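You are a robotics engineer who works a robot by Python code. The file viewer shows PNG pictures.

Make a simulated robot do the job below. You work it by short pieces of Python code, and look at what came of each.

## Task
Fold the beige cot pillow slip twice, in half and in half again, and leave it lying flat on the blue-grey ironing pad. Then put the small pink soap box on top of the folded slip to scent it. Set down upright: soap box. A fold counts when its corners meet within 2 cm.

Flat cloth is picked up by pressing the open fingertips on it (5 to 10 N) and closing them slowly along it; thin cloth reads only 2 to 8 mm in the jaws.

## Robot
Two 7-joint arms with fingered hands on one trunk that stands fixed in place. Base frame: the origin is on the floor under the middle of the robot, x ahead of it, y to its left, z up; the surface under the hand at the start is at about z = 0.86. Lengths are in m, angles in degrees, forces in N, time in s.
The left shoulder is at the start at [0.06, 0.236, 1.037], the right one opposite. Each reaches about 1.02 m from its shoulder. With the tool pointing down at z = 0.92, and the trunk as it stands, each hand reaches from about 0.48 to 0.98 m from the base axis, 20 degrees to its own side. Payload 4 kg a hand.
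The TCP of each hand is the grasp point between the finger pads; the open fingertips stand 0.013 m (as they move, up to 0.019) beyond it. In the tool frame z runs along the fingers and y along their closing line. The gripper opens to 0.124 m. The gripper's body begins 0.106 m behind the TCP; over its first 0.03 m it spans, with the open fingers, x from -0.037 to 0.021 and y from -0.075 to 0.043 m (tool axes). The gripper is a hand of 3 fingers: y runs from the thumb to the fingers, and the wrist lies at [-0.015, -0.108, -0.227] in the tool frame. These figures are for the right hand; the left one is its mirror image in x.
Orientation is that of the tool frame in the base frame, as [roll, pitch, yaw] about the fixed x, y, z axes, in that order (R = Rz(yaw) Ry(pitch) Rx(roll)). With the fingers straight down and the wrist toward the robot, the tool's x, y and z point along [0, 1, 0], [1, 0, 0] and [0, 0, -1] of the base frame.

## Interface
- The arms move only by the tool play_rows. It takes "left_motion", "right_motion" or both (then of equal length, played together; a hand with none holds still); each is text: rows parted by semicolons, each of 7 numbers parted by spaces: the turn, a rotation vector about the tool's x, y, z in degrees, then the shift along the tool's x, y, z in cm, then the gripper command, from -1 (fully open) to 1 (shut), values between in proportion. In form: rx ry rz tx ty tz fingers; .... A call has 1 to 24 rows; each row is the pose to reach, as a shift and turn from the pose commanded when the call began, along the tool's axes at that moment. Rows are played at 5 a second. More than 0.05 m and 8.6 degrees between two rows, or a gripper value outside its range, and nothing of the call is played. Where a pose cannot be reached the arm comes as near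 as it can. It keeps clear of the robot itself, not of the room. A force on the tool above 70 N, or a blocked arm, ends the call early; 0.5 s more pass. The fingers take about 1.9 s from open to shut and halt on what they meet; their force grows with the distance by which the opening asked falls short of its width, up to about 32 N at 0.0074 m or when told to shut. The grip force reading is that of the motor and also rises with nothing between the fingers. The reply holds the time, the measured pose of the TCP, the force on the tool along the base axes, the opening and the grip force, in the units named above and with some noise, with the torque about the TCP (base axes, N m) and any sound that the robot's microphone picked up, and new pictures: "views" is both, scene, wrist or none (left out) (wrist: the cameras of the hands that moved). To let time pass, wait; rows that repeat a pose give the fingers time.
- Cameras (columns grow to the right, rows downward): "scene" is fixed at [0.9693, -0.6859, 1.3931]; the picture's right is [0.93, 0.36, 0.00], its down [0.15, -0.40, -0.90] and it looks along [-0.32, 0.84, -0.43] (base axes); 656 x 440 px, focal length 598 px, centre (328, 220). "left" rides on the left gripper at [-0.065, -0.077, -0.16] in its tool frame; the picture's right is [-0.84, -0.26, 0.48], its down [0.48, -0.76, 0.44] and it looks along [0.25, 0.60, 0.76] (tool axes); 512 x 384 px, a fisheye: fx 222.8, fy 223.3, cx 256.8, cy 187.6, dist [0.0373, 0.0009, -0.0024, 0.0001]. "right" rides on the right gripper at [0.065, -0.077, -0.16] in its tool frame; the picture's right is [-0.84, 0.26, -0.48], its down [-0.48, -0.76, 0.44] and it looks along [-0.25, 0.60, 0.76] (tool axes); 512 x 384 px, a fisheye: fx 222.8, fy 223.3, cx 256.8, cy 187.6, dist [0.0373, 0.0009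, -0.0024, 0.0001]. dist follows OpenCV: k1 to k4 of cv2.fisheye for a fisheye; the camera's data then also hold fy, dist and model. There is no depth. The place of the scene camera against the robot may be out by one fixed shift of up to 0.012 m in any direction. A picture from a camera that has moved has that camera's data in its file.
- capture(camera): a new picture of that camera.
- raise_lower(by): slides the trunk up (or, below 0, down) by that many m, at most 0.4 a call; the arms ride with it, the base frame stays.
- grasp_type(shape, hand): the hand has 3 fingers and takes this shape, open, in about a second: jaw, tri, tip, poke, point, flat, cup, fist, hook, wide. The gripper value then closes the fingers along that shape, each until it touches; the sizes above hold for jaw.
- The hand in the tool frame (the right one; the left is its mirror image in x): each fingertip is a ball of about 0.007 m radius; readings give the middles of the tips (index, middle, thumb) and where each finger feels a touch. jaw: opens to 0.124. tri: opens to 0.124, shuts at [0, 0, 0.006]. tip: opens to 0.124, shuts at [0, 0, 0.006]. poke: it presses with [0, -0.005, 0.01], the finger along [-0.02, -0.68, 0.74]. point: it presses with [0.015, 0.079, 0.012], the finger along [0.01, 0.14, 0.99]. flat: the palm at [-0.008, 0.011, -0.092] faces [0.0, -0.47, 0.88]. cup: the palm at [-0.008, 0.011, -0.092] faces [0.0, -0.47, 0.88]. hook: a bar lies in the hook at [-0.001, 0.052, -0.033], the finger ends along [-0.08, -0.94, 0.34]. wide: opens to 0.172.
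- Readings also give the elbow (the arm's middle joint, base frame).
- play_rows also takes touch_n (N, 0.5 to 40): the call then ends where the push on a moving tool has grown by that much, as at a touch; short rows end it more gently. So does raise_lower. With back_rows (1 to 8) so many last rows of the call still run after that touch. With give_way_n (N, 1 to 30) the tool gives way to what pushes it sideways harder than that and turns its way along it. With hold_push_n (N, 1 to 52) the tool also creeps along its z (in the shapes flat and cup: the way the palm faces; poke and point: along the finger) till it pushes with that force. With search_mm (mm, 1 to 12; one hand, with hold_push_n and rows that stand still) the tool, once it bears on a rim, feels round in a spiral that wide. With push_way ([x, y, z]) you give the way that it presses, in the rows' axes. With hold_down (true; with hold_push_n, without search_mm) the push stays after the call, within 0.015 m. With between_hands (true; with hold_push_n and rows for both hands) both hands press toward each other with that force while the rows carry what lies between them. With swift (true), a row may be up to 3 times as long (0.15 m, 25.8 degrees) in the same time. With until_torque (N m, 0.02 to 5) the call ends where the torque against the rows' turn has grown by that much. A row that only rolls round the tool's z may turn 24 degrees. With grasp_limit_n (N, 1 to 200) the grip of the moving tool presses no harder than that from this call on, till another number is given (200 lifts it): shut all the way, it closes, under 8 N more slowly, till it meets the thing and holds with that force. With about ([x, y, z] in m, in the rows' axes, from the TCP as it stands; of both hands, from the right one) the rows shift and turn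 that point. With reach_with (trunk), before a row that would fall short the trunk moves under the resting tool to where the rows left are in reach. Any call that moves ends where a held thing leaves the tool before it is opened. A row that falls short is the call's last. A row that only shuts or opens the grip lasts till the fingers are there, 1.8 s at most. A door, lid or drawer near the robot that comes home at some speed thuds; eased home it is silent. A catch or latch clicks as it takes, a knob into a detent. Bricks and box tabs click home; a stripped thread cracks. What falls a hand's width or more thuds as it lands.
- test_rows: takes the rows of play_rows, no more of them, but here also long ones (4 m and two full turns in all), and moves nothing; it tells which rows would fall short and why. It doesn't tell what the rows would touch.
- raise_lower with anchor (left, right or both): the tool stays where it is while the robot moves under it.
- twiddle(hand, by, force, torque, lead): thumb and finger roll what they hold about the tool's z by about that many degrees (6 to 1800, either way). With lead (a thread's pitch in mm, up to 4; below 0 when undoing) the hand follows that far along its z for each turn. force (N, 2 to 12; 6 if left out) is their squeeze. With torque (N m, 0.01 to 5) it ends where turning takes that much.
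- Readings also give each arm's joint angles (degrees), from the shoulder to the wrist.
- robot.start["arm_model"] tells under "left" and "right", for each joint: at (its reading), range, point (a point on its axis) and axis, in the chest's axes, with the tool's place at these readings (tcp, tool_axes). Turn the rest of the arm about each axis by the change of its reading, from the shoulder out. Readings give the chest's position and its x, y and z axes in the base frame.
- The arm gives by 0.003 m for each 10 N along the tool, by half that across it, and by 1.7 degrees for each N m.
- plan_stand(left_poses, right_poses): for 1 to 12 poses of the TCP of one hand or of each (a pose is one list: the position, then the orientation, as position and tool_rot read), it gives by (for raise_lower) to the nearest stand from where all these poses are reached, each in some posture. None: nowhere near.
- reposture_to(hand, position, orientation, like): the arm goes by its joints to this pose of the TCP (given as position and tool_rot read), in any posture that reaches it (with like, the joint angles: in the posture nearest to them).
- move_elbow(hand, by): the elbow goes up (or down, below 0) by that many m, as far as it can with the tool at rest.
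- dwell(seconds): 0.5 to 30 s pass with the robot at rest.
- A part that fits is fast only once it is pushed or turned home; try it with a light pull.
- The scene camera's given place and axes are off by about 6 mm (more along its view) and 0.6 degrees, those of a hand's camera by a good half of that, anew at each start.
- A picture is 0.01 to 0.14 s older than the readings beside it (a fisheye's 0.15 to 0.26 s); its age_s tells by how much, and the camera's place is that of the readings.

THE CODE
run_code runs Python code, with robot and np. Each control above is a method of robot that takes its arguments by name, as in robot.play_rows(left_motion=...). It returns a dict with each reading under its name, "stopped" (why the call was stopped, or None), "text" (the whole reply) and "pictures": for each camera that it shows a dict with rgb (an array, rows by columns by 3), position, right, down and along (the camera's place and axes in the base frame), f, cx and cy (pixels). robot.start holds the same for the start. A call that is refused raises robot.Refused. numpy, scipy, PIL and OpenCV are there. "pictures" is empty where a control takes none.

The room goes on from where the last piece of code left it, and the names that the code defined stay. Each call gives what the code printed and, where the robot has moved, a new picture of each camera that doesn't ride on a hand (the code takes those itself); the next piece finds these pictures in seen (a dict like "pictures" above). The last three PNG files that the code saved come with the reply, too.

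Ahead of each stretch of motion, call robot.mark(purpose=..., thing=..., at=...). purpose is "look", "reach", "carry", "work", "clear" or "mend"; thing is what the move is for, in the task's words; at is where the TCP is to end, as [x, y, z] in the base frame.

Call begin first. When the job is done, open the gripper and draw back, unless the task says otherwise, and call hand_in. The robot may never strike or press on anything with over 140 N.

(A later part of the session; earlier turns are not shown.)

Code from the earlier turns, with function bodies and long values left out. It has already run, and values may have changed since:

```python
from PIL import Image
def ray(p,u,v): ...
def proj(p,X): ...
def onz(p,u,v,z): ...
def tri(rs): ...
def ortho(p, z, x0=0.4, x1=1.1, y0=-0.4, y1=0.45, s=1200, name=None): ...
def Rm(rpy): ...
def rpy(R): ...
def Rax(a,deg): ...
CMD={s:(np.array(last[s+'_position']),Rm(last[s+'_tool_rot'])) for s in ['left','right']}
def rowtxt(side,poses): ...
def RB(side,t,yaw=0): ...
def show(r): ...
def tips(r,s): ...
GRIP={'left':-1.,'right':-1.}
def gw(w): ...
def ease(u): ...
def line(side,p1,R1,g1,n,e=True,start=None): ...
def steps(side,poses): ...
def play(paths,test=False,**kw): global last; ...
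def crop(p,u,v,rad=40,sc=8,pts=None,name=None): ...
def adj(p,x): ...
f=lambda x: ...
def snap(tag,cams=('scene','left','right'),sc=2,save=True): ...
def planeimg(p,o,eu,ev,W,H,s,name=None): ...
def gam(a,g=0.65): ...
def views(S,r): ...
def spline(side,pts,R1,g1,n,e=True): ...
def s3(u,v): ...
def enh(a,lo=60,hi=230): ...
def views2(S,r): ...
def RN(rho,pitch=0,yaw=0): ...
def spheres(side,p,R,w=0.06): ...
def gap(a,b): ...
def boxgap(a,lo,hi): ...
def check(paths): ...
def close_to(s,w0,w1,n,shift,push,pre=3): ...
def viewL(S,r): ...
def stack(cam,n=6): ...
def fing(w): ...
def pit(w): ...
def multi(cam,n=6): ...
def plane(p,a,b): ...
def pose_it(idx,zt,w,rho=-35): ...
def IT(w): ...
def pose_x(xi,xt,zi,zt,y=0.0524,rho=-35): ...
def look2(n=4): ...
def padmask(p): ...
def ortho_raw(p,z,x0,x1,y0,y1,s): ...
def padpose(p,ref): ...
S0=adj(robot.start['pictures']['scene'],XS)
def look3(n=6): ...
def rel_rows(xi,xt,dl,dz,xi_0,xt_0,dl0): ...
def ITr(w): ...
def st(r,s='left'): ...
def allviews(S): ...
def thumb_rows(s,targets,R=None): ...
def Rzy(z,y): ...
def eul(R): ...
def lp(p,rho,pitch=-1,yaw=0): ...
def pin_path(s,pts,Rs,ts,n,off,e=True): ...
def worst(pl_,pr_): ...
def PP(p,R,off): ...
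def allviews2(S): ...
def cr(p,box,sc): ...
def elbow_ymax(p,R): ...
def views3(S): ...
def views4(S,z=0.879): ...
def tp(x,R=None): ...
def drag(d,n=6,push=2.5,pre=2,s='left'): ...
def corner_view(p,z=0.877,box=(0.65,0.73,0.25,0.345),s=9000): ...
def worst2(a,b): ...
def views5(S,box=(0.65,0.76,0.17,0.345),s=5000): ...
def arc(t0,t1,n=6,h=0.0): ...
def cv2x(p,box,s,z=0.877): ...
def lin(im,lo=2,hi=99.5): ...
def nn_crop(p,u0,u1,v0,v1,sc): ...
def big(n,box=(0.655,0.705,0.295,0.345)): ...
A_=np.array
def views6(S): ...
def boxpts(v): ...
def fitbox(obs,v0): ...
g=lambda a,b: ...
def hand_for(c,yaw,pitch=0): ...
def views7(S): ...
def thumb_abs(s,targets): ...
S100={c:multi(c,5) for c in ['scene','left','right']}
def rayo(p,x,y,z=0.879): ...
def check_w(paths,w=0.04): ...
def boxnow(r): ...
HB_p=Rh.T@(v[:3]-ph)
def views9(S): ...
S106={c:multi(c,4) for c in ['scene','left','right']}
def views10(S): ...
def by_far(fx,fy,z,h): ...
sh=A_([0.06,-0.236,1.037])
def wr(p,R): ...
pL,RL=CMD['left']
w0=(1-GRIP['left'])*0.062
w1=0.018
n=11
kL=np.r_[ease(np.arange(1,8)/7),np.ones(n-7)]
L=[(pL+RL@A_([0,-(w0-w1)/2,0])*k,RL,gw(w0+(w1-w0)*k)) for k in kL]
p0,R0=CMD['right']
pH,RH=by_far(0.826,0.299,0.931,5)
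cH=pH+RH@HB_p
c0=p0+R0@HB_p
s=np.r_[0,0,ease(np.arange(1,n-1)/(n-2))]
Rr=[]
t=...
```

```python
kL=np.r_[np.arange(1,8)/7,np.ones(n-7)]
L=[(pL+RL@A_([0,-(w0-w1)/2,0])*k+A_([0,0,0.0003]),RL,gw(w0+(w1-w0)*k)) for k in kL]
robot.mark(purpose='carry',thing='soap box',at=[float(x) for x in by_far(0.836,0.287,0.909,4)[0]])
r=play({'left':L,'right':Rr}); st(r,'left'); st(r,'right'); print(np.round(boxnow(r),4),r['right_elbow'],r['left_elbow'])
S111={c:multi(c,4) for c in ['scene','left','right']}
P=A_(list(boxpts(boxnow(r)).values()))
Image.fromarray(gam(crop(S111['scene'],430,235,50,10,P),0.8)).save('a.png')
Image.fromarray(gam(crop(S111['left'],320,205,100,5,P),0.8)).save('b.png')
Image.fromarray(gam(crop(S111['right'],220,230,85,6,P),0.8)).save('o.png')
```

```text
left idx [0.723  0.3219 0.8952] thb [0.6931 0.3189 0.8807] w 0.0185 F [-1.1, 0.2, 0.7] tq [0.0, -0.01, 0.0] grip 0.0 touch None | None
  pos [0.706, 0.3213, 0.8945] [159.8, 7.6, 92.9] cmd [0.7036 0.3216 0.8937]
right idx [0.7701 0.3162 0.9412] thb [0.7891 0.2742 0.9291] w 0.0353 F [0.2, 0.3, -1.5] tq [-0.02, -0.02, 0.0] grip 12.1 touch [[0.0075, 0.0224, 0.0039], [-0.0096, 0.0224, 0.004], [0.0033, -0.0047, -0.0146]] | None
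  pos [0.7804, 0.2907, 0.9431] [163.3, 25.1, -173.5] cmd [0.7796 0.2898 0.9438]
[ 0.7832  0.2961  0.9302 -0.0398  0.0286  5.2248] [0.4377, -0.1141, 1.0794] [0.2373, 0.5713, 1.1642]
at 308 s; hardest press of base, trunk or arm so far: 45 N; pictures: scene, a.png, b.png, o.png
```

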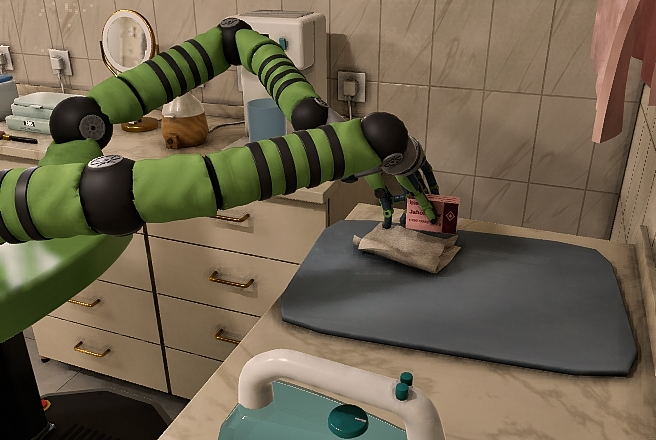

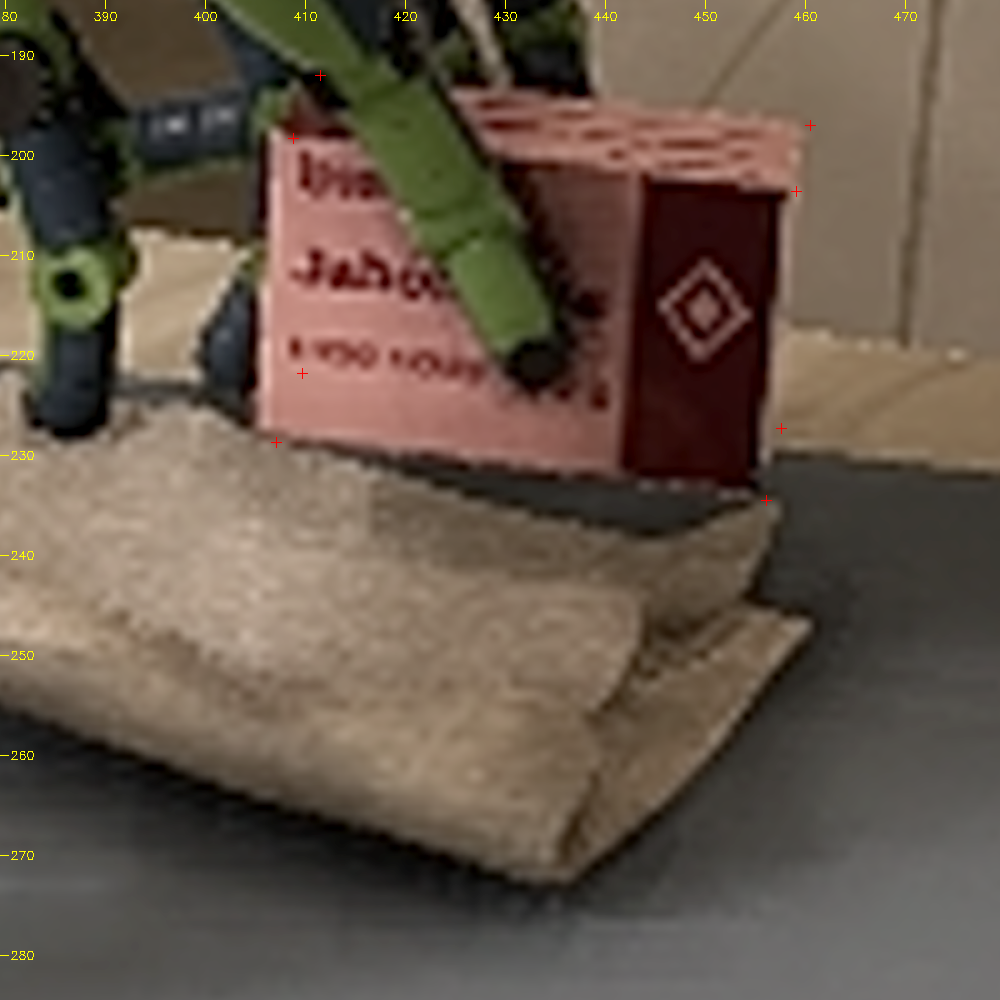

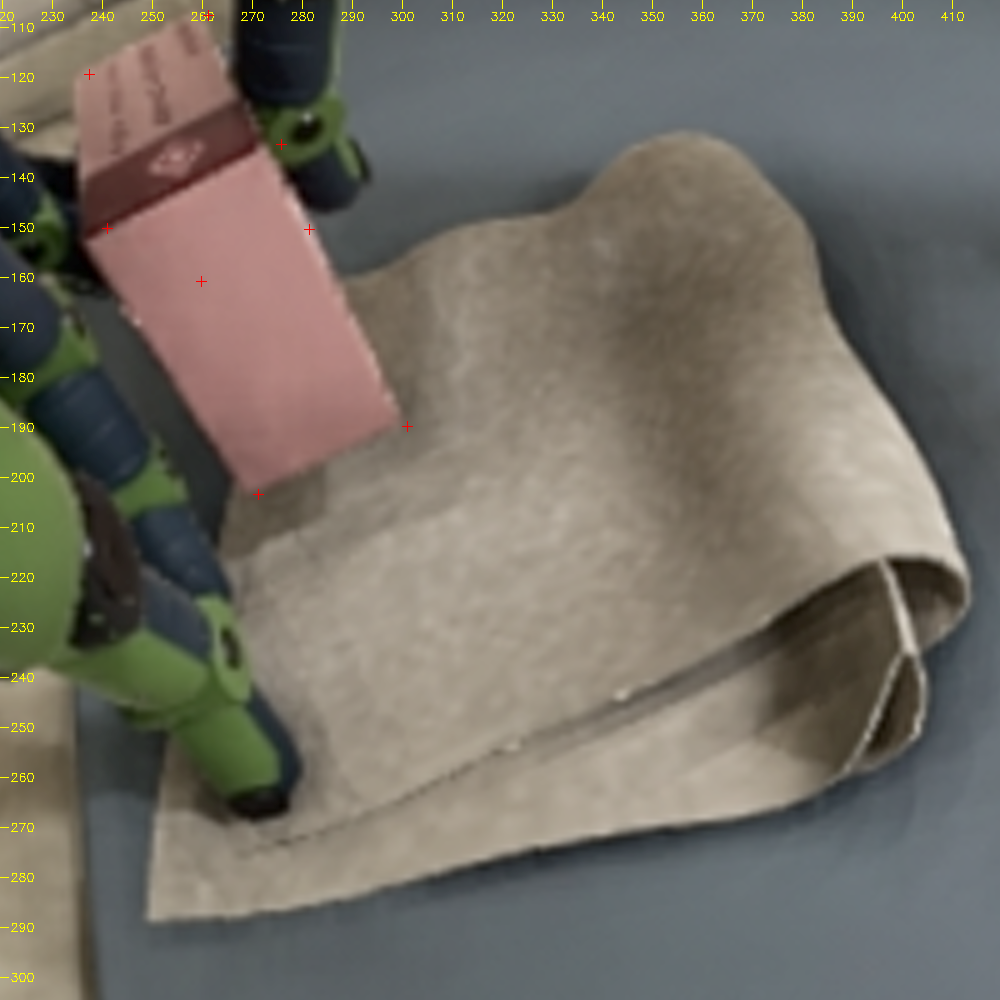

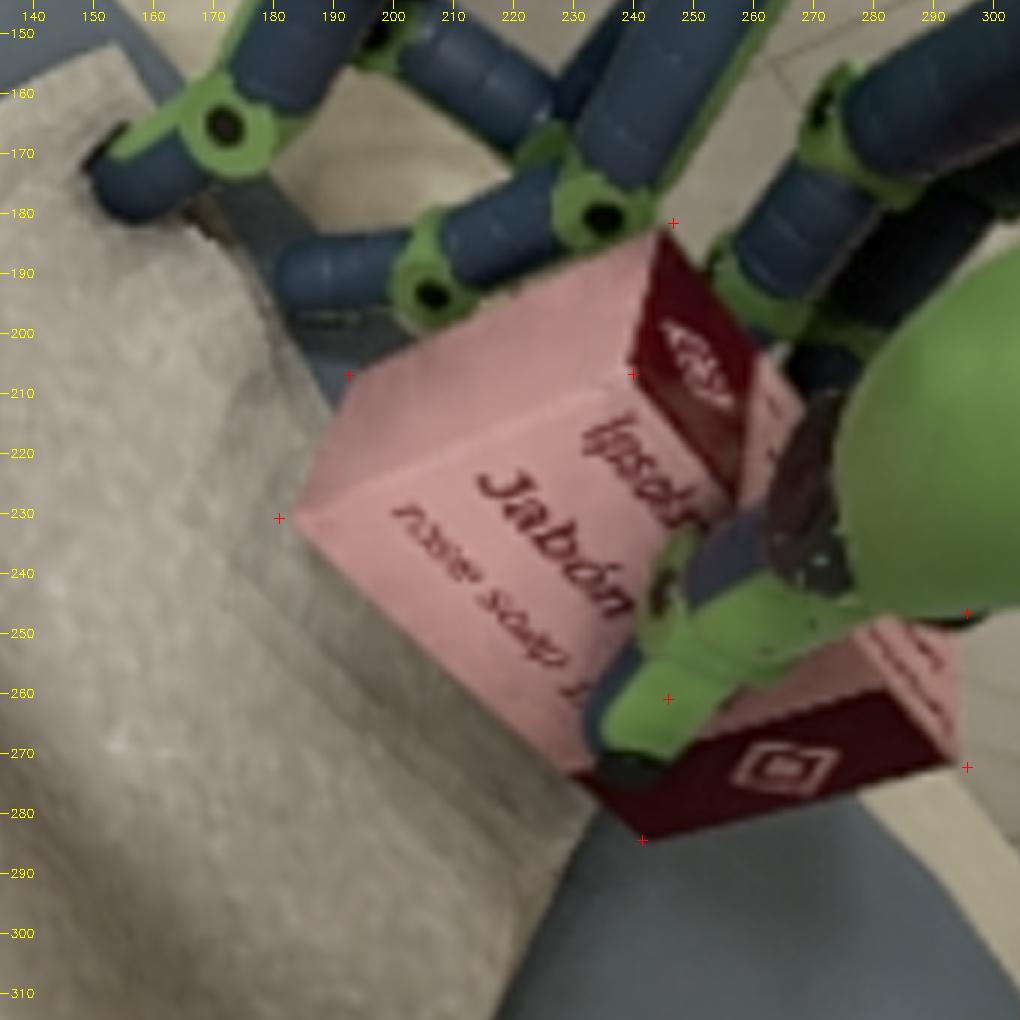

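```python
tg=[(0.829,0.299,0.926,4.7),(0.832,0.2985,0.921,4.3),(0.8345,0.2975,0.916,4),(0.8365,0.296,0.912,3.5),(0.8375,0.294,0.9098,3),(0.8375,0.293,0.909,3),(0.8375,0.293,0.909,3),(0.8375,0.293,0.909,3)]
Rr=[(*by_far(*a),1.0) for a in tg]
pL,RL=CMD['left']
L=[(pL+A_([0,0,-0.0007]),RL,GRIP['left'])]*len(Rr)
check({'left':L,'right':[(p,R,gw(0.036)) for p,R,_ in Rr]})
t=play({'left':L,'right':Rr},test=True)
def views11(S):
    a=ortho(S['left'],0.879,0.64,0.88,0.14,0.37,3500); b=ortho(S['right'],0.879,0.64,0.88,0.14,0.37,3500)
    Image.fromarray(gam(np.hstack([a,b]),0.8)).save('o.png')
    Image.fromarray(gam(crop(S['scene'],430,240,45,11),0.75)).save('a.png')
    Image.fromarray(gam(crop(S['left'],320,205,100,5),0.8)).save('b.png')
if 'every row is in reach' in t['text']:
    r=play({'left':L,'right':Rr}); st(r,'left'); st(r,'right'); print(r.get('right_mean force'),np.round(boxnow(r),4))
    S112={c:multi(c,4) for c in ['scene','left','right']}; views11(S112)
```

```text
hands [0.024 0.023 0.021 0.021 0.021 0.021 0.021 0.021]
left {'soap': np.float64(0.216), 'iron': np.float64(0.444), 'handle': np.float64(0.477)} top(body) 0.027
right {'soap': np.float64(0.087), 'iron': np.float64(0.284), 'handle': np.float64(0.294)} top(body) 0.054
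{'left': (np.float64(0.0007), 0), 'right': (np.float64(0.0058), np.float64(0.5))}
every row is in reach
left fingertips at the last pose, as now bent (base frame): [[0.722, 0.322, 0.894], [0.678, 0.335, 0.944], [0.693, 0.319, 0.88]]
right fingertips at the last pose, as now bent (base frame): [[0.781, 0.312, 0.92], [0.796, 0.313, 0.928], [0.798, 0.269, 0.908]]
left idx [0.7232 0.3219 0.8953] thb [0.6933 0.3189 0.8808] w 0.0198 F [0.4, -1.2, 2.7] tq [0.02, 0.02, 0.03] grip 0.0 touch None | None
  pos [0.7062, 0.3213, 0.8946] [159.8, 7.6, 92.9] cmd [0.7036 0.3216 0.893 ]
right idx [0.7823 0.3127 0.9186] thb [0.7999 0.2701 0.9066] w 0.0353 F [0.1, 0.5, -1.4] tq [-0.01, 0.03, 0.01] grip 12.0 touch [[0.0076, 0.0214, 0.0043], [-0.0093, 0.0219, 0.0045], [0.0027, -0.0055, -0.0151]] | None
  pos [0.7918, 0.2869, 0.9206] [163.4, 25.0, -175.4] cmd [0.7908 0.2854 0.9218]
[-0.32, -0.11, -1.19] [ 0.7947  0.2922  0.9077 -0.1326  0.1265  3.2823]
at 310 s; hardest press of base, trunk or arm so far: 45 N; pictures: scene, o.png, a.png, b.png
```

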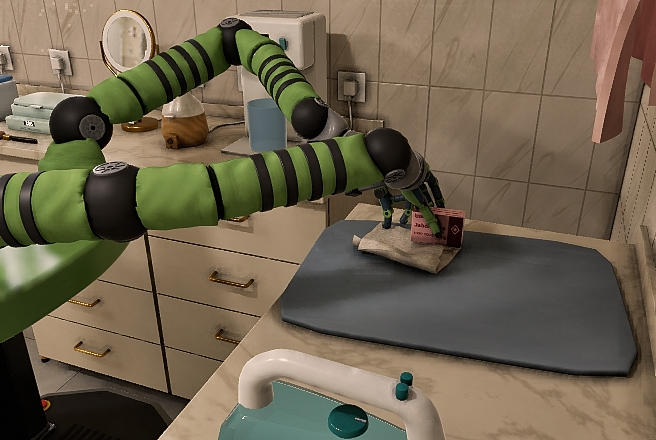

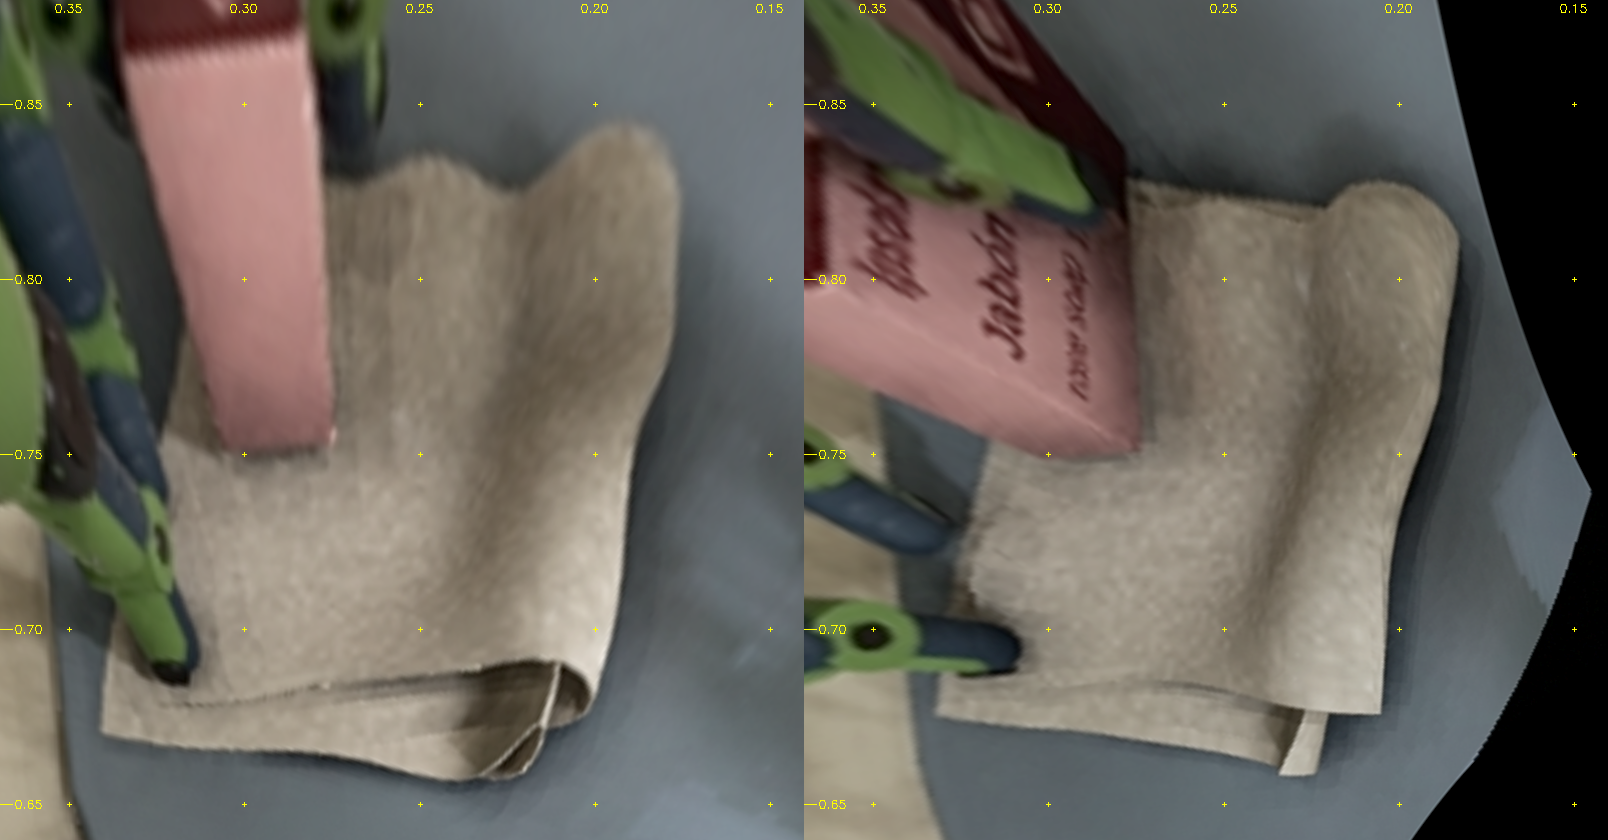

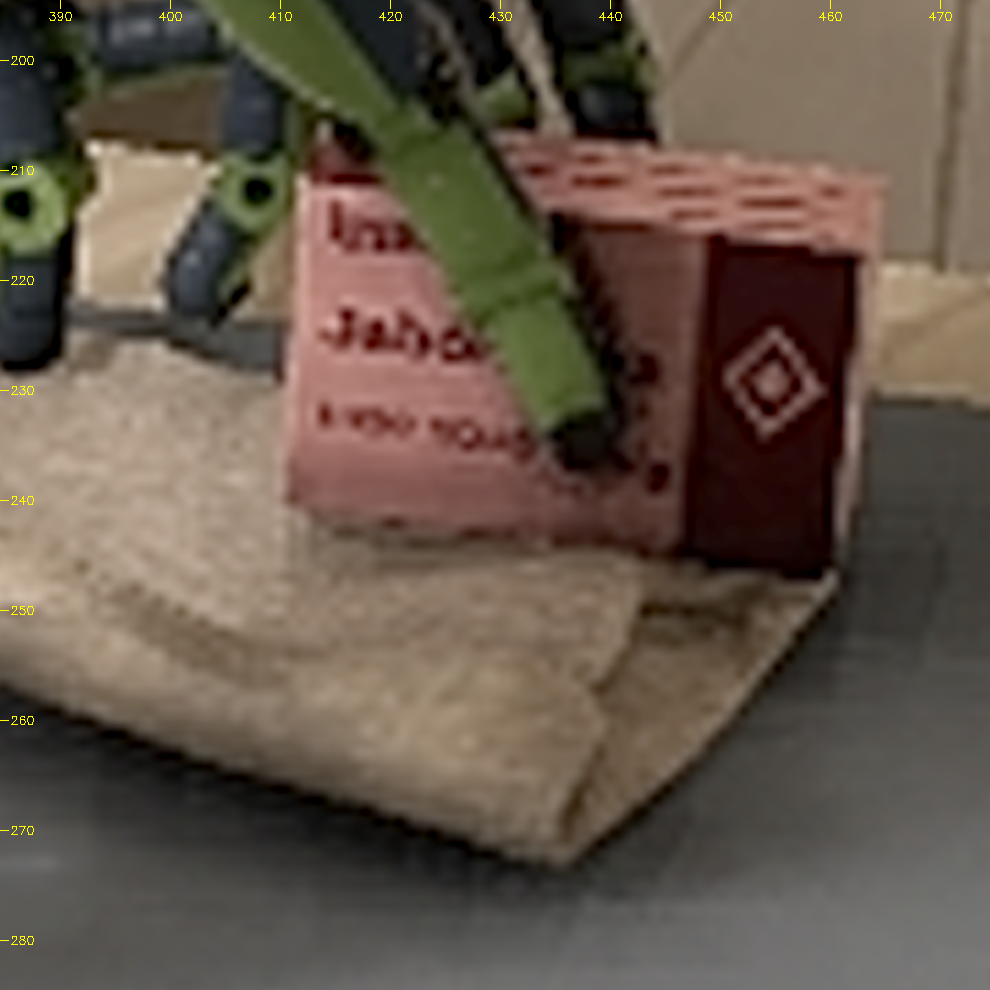

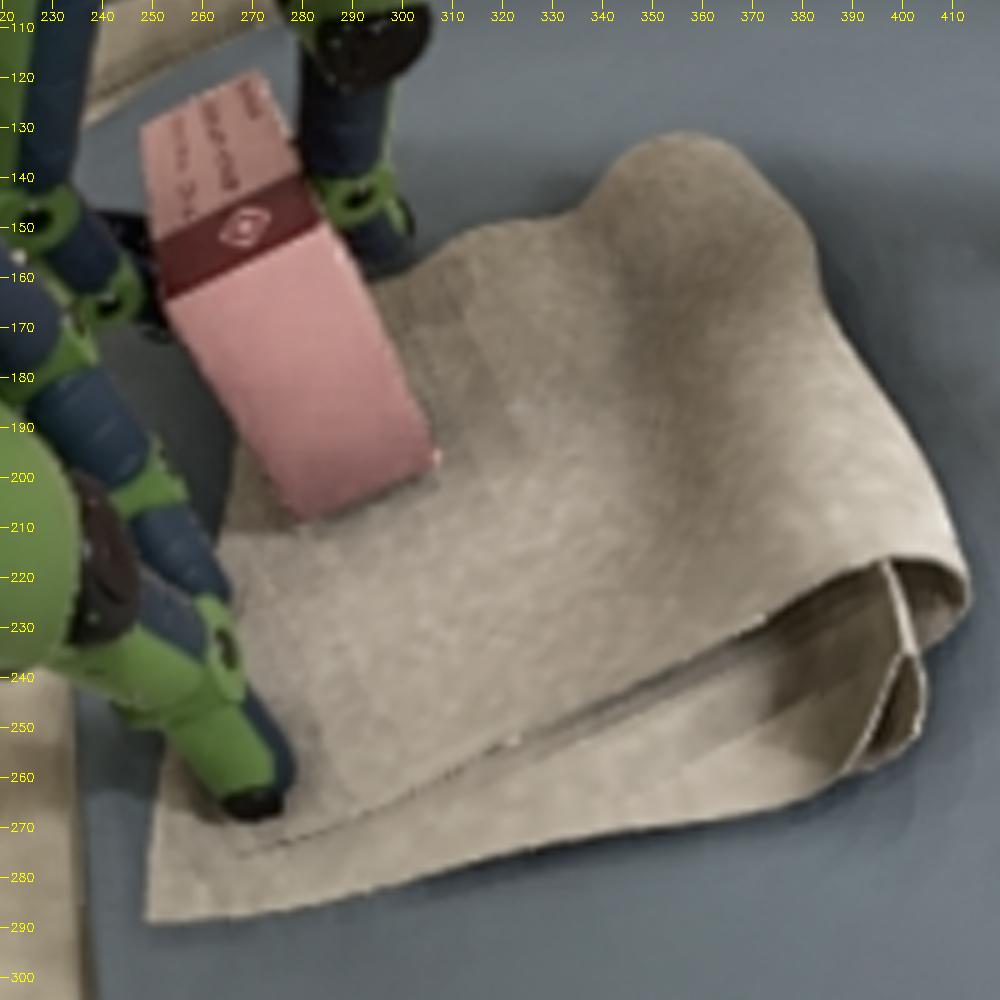

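```python
CMD['right']=(A_(r['right_position']),Rm(r['right_tool_rot']))
p0,R0=CMD['right']; c0=p0+R0@HB_p
Rr=[]
for k in [0,0,0,0.1,0.3,0.55,0.8,1,1,1]:
    R_=Rax([0,0,1],-3.3*k)@R0; c_=c0+A_([-0.001,-0.0105,0])*k
    Rr.append((c_-R_@HB_p,R_,1.0))
robot.mark(purpose='carry',thing='soap box',at=[float(x) for x in Rr[-1][0]])
r=play({'right':Rr},hold_push_n=1.0,push_way=list(map(float,R0.T@A_([0,0,-1.])))); st(r,'left'); st(r,'right'); print(r.get('right_mean force'),np.round(boxnow(r),4))
S113={c:multi(c,4) for c in ['scene','left','right']}; views11(S113)
```

```text
left idx [0.7232 0.322  0.8953] thb [0.6933 0.319  0.8808] w 0.0198 F [1.3, 0.1, 2.6] tq [-0.02, 0.03, 0.01] grip 0.1 touch None | None
  pos [0.7062, 0.3214, 0.8946] [159.8, 7.6, 92.9] cmd [0.7036 0.3216 0.893 ]
right idx [0.782  0.303  0.9163] thb [0.797  0.2594 0.9042] w 0.0353 F [0.3, 0.7, -0.8] tq [0.0, -0.01, 0.01] grip 12.7 touch [[0.0085, 0.022, 0.005], [-0.0091, 0.0218, 0.004], [0.0031, -0.0051, -0.0144]] | None
  pos [0.7899, 0.2766, 0.9182] [163.3, 25.0, -178.9] cmd [0.7899 0.2766 0.9182]
[-0.07, 0.07, -1.57] [ 0.7931  0.2817  0.9053 -0.042   0.1286 -0.1752]
at 312 s; hardest press of base, trunk or arm so far: 45 N; pictures: scene, o.png, a.png, b.png
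```

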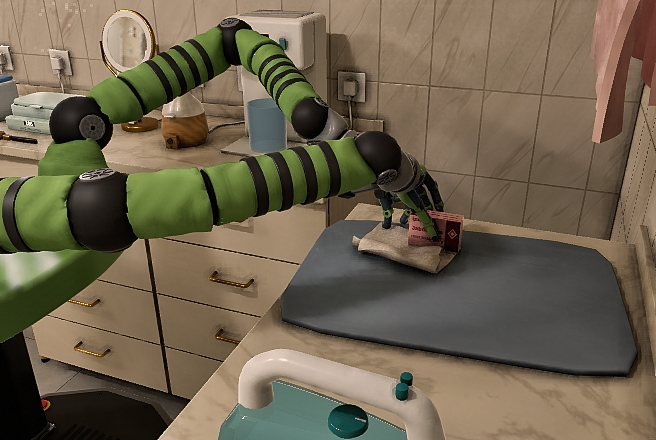

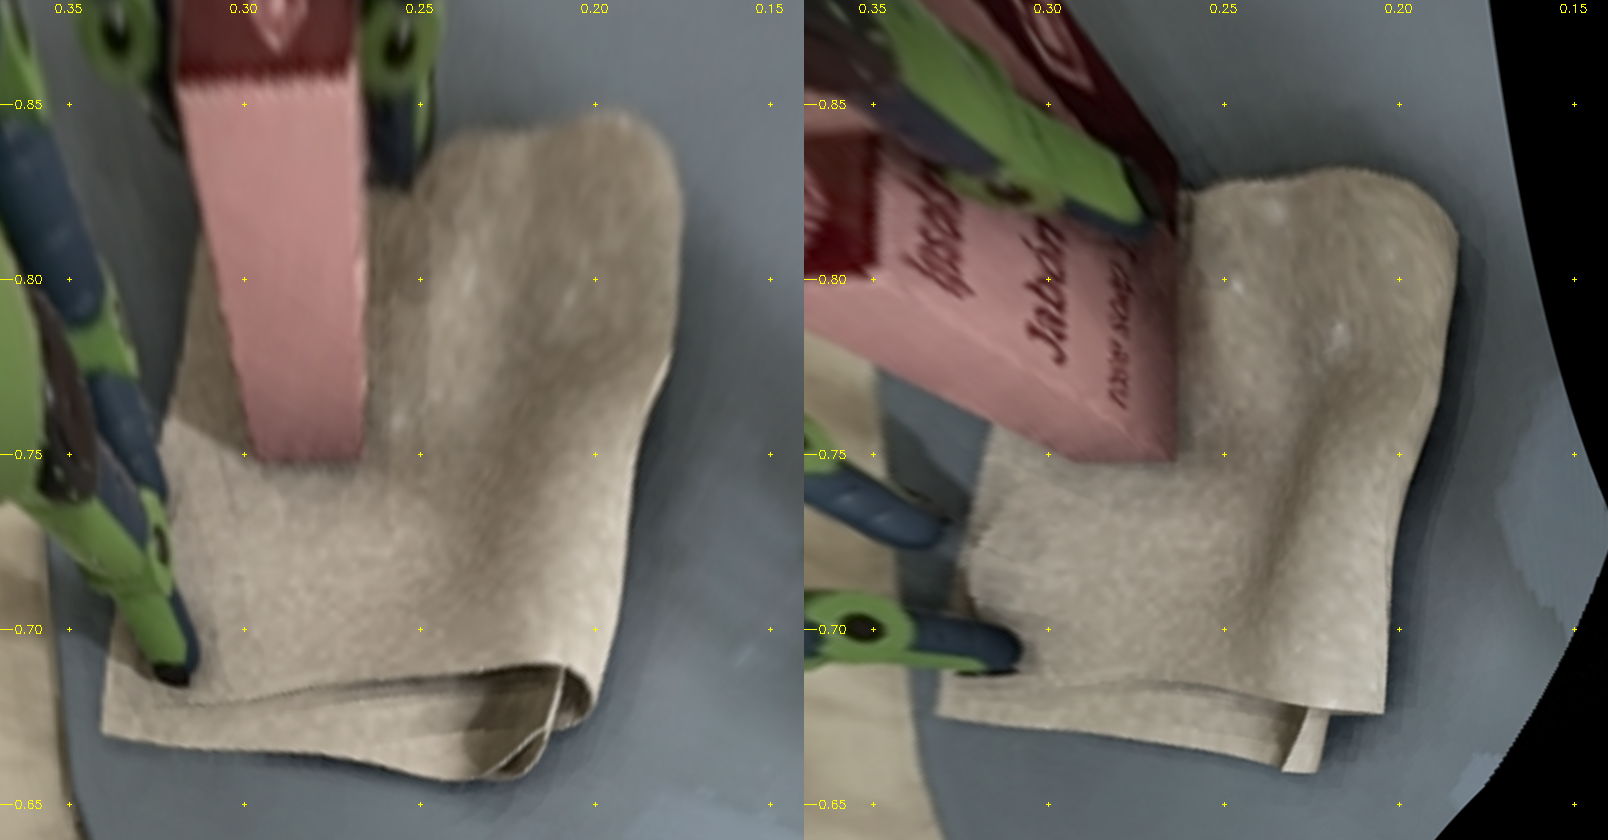

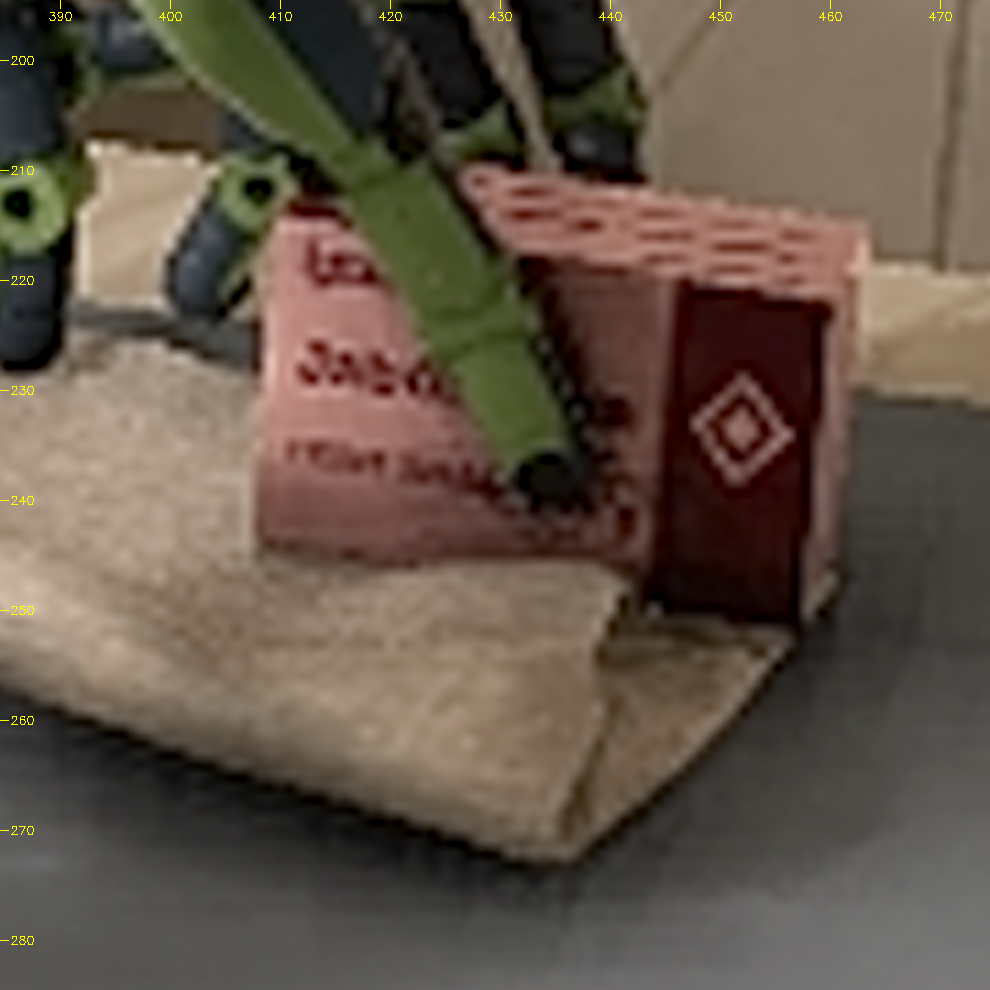

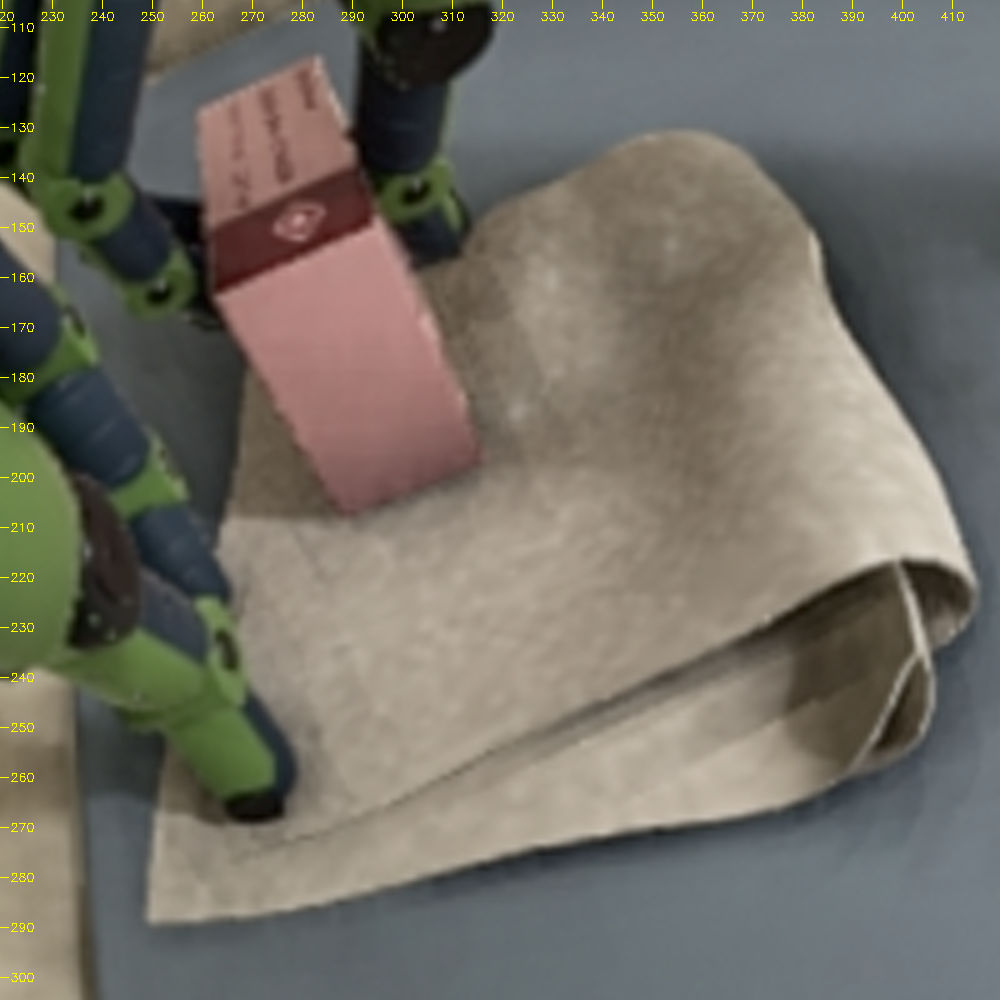

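```python
S113b={'left':multi('left',10)}
ims=[corner_view(S_['left'],0.877,(0.74,0.86,0.27,0.335),7000) for S_ in [S100,S106,S112,S113b]]
Image.fromarray(np.hstack(ims)).save('b.png')
print(S113['left']['position'],S100['left']['position'])
Image.fromarray(gam(crop(S113b['left'],272,180,30,16),0.7)).save('a.png')
```

```text
[0.5809 0.2671 1.0264] [0.5841 0.2678 1.03  ]
at 312 s; hardest press of base, trunk or arm so far: 45 N; pictures: b.png, a.png
```

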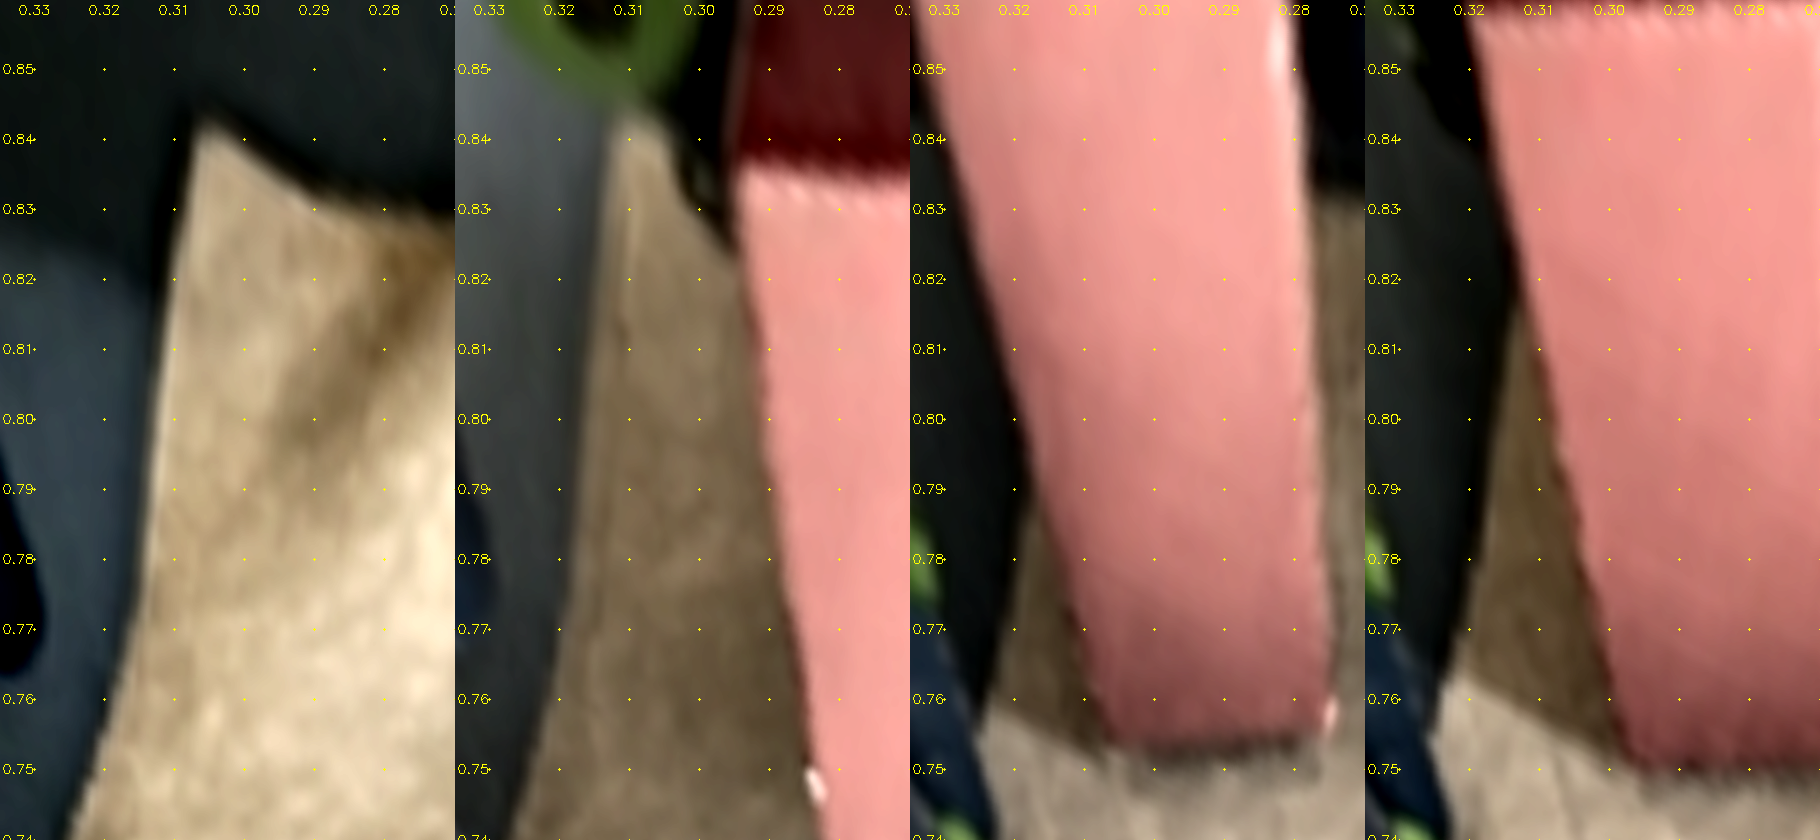

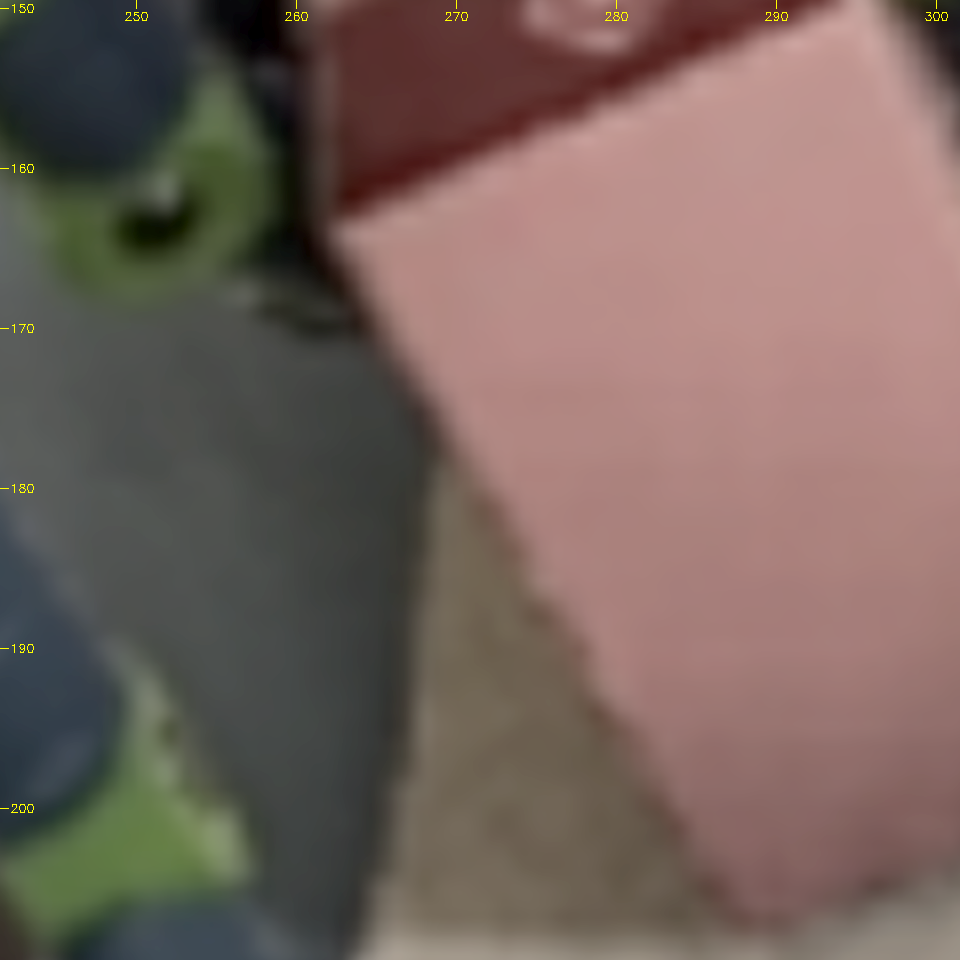

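```python
CMD['right']=(A_(r['right_position']),Rm(r['right_tool_rot']))
p0,R0=CMD['right']; c0=p0+R0@HB_p
Rr=[]
for k in [0,0,0,0,0.1,0.3,0.55,0.8,1,1,1]:
    R_=Rax([0,0,1],-3.0*k)@R0; c_=c0+A_([-0.0005,-0.0075,0])*k
    Rr.append((c_-R_@HB_p,R_,1.0))
robot.mark(purpose='carry',thing='soap box',at=[float(x) for x in Rr[-1][0]])
r=play({'right':Rr},hold_push_n=2.5,push_way=list(map(float,R0.T@A_([0,0,-1.])))); st(r,'left'); st(r,'right'); print(r.get('right_mean force'),np.round(boxnow(r),4))
S114={c:multi(c,5) for c in ['scene','left','right']}; views11(S114)
ims=[corner_view(S_['left'],0.877,(0.74,0.86,0.27,0.335),7000) for S_ in [S100,S113b,S114]]
Image.fromarray(np.hstack(ims)).save('b.png')
print(padpose(S114['scene'],S0))
```

```text
left idx [0.7229 0.322  0.895 ] thb [0.693  0.319  0.8805] w 0.0187 F [0.7, -0.1, 1.9] tq [0.01, 0.03, -0.02] grip 0.0 touch None | None
  pos [0.7059, 0.3214, 0.8943] [159.8, 7.6, 92.9] cmd [0.7036 0.3216 0.893 ]
right idx [0.7821 0.294  0.9153] thb [0.7929 0.2493 0.9034] w 0.0354 F [-0.3, 1.5, 1.3] tq [0.01, -0.02, 0.02] grip 12.0 touch [[0.0085, 0.0221, 0.004], [-0.0089, 0.0218, 0.0043], [0.0021, -0.0052, -0.0144]] | None
  pos [0.7886, 0.2673, 0.9171] [163.1, 25.0, 178.1] cmd [0.7886 0.2673 0.9171]
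[-0.39, 1.13, 0.89] [ 0.7921  0.2723  0.9043  0.1392  0.1325 -3.0903]
[1.88 0.86 1.32]
at 315 s; hardest press of base, trunk or arm so far: 45 N; pictures: scene, o.png, a.png, b.png
```

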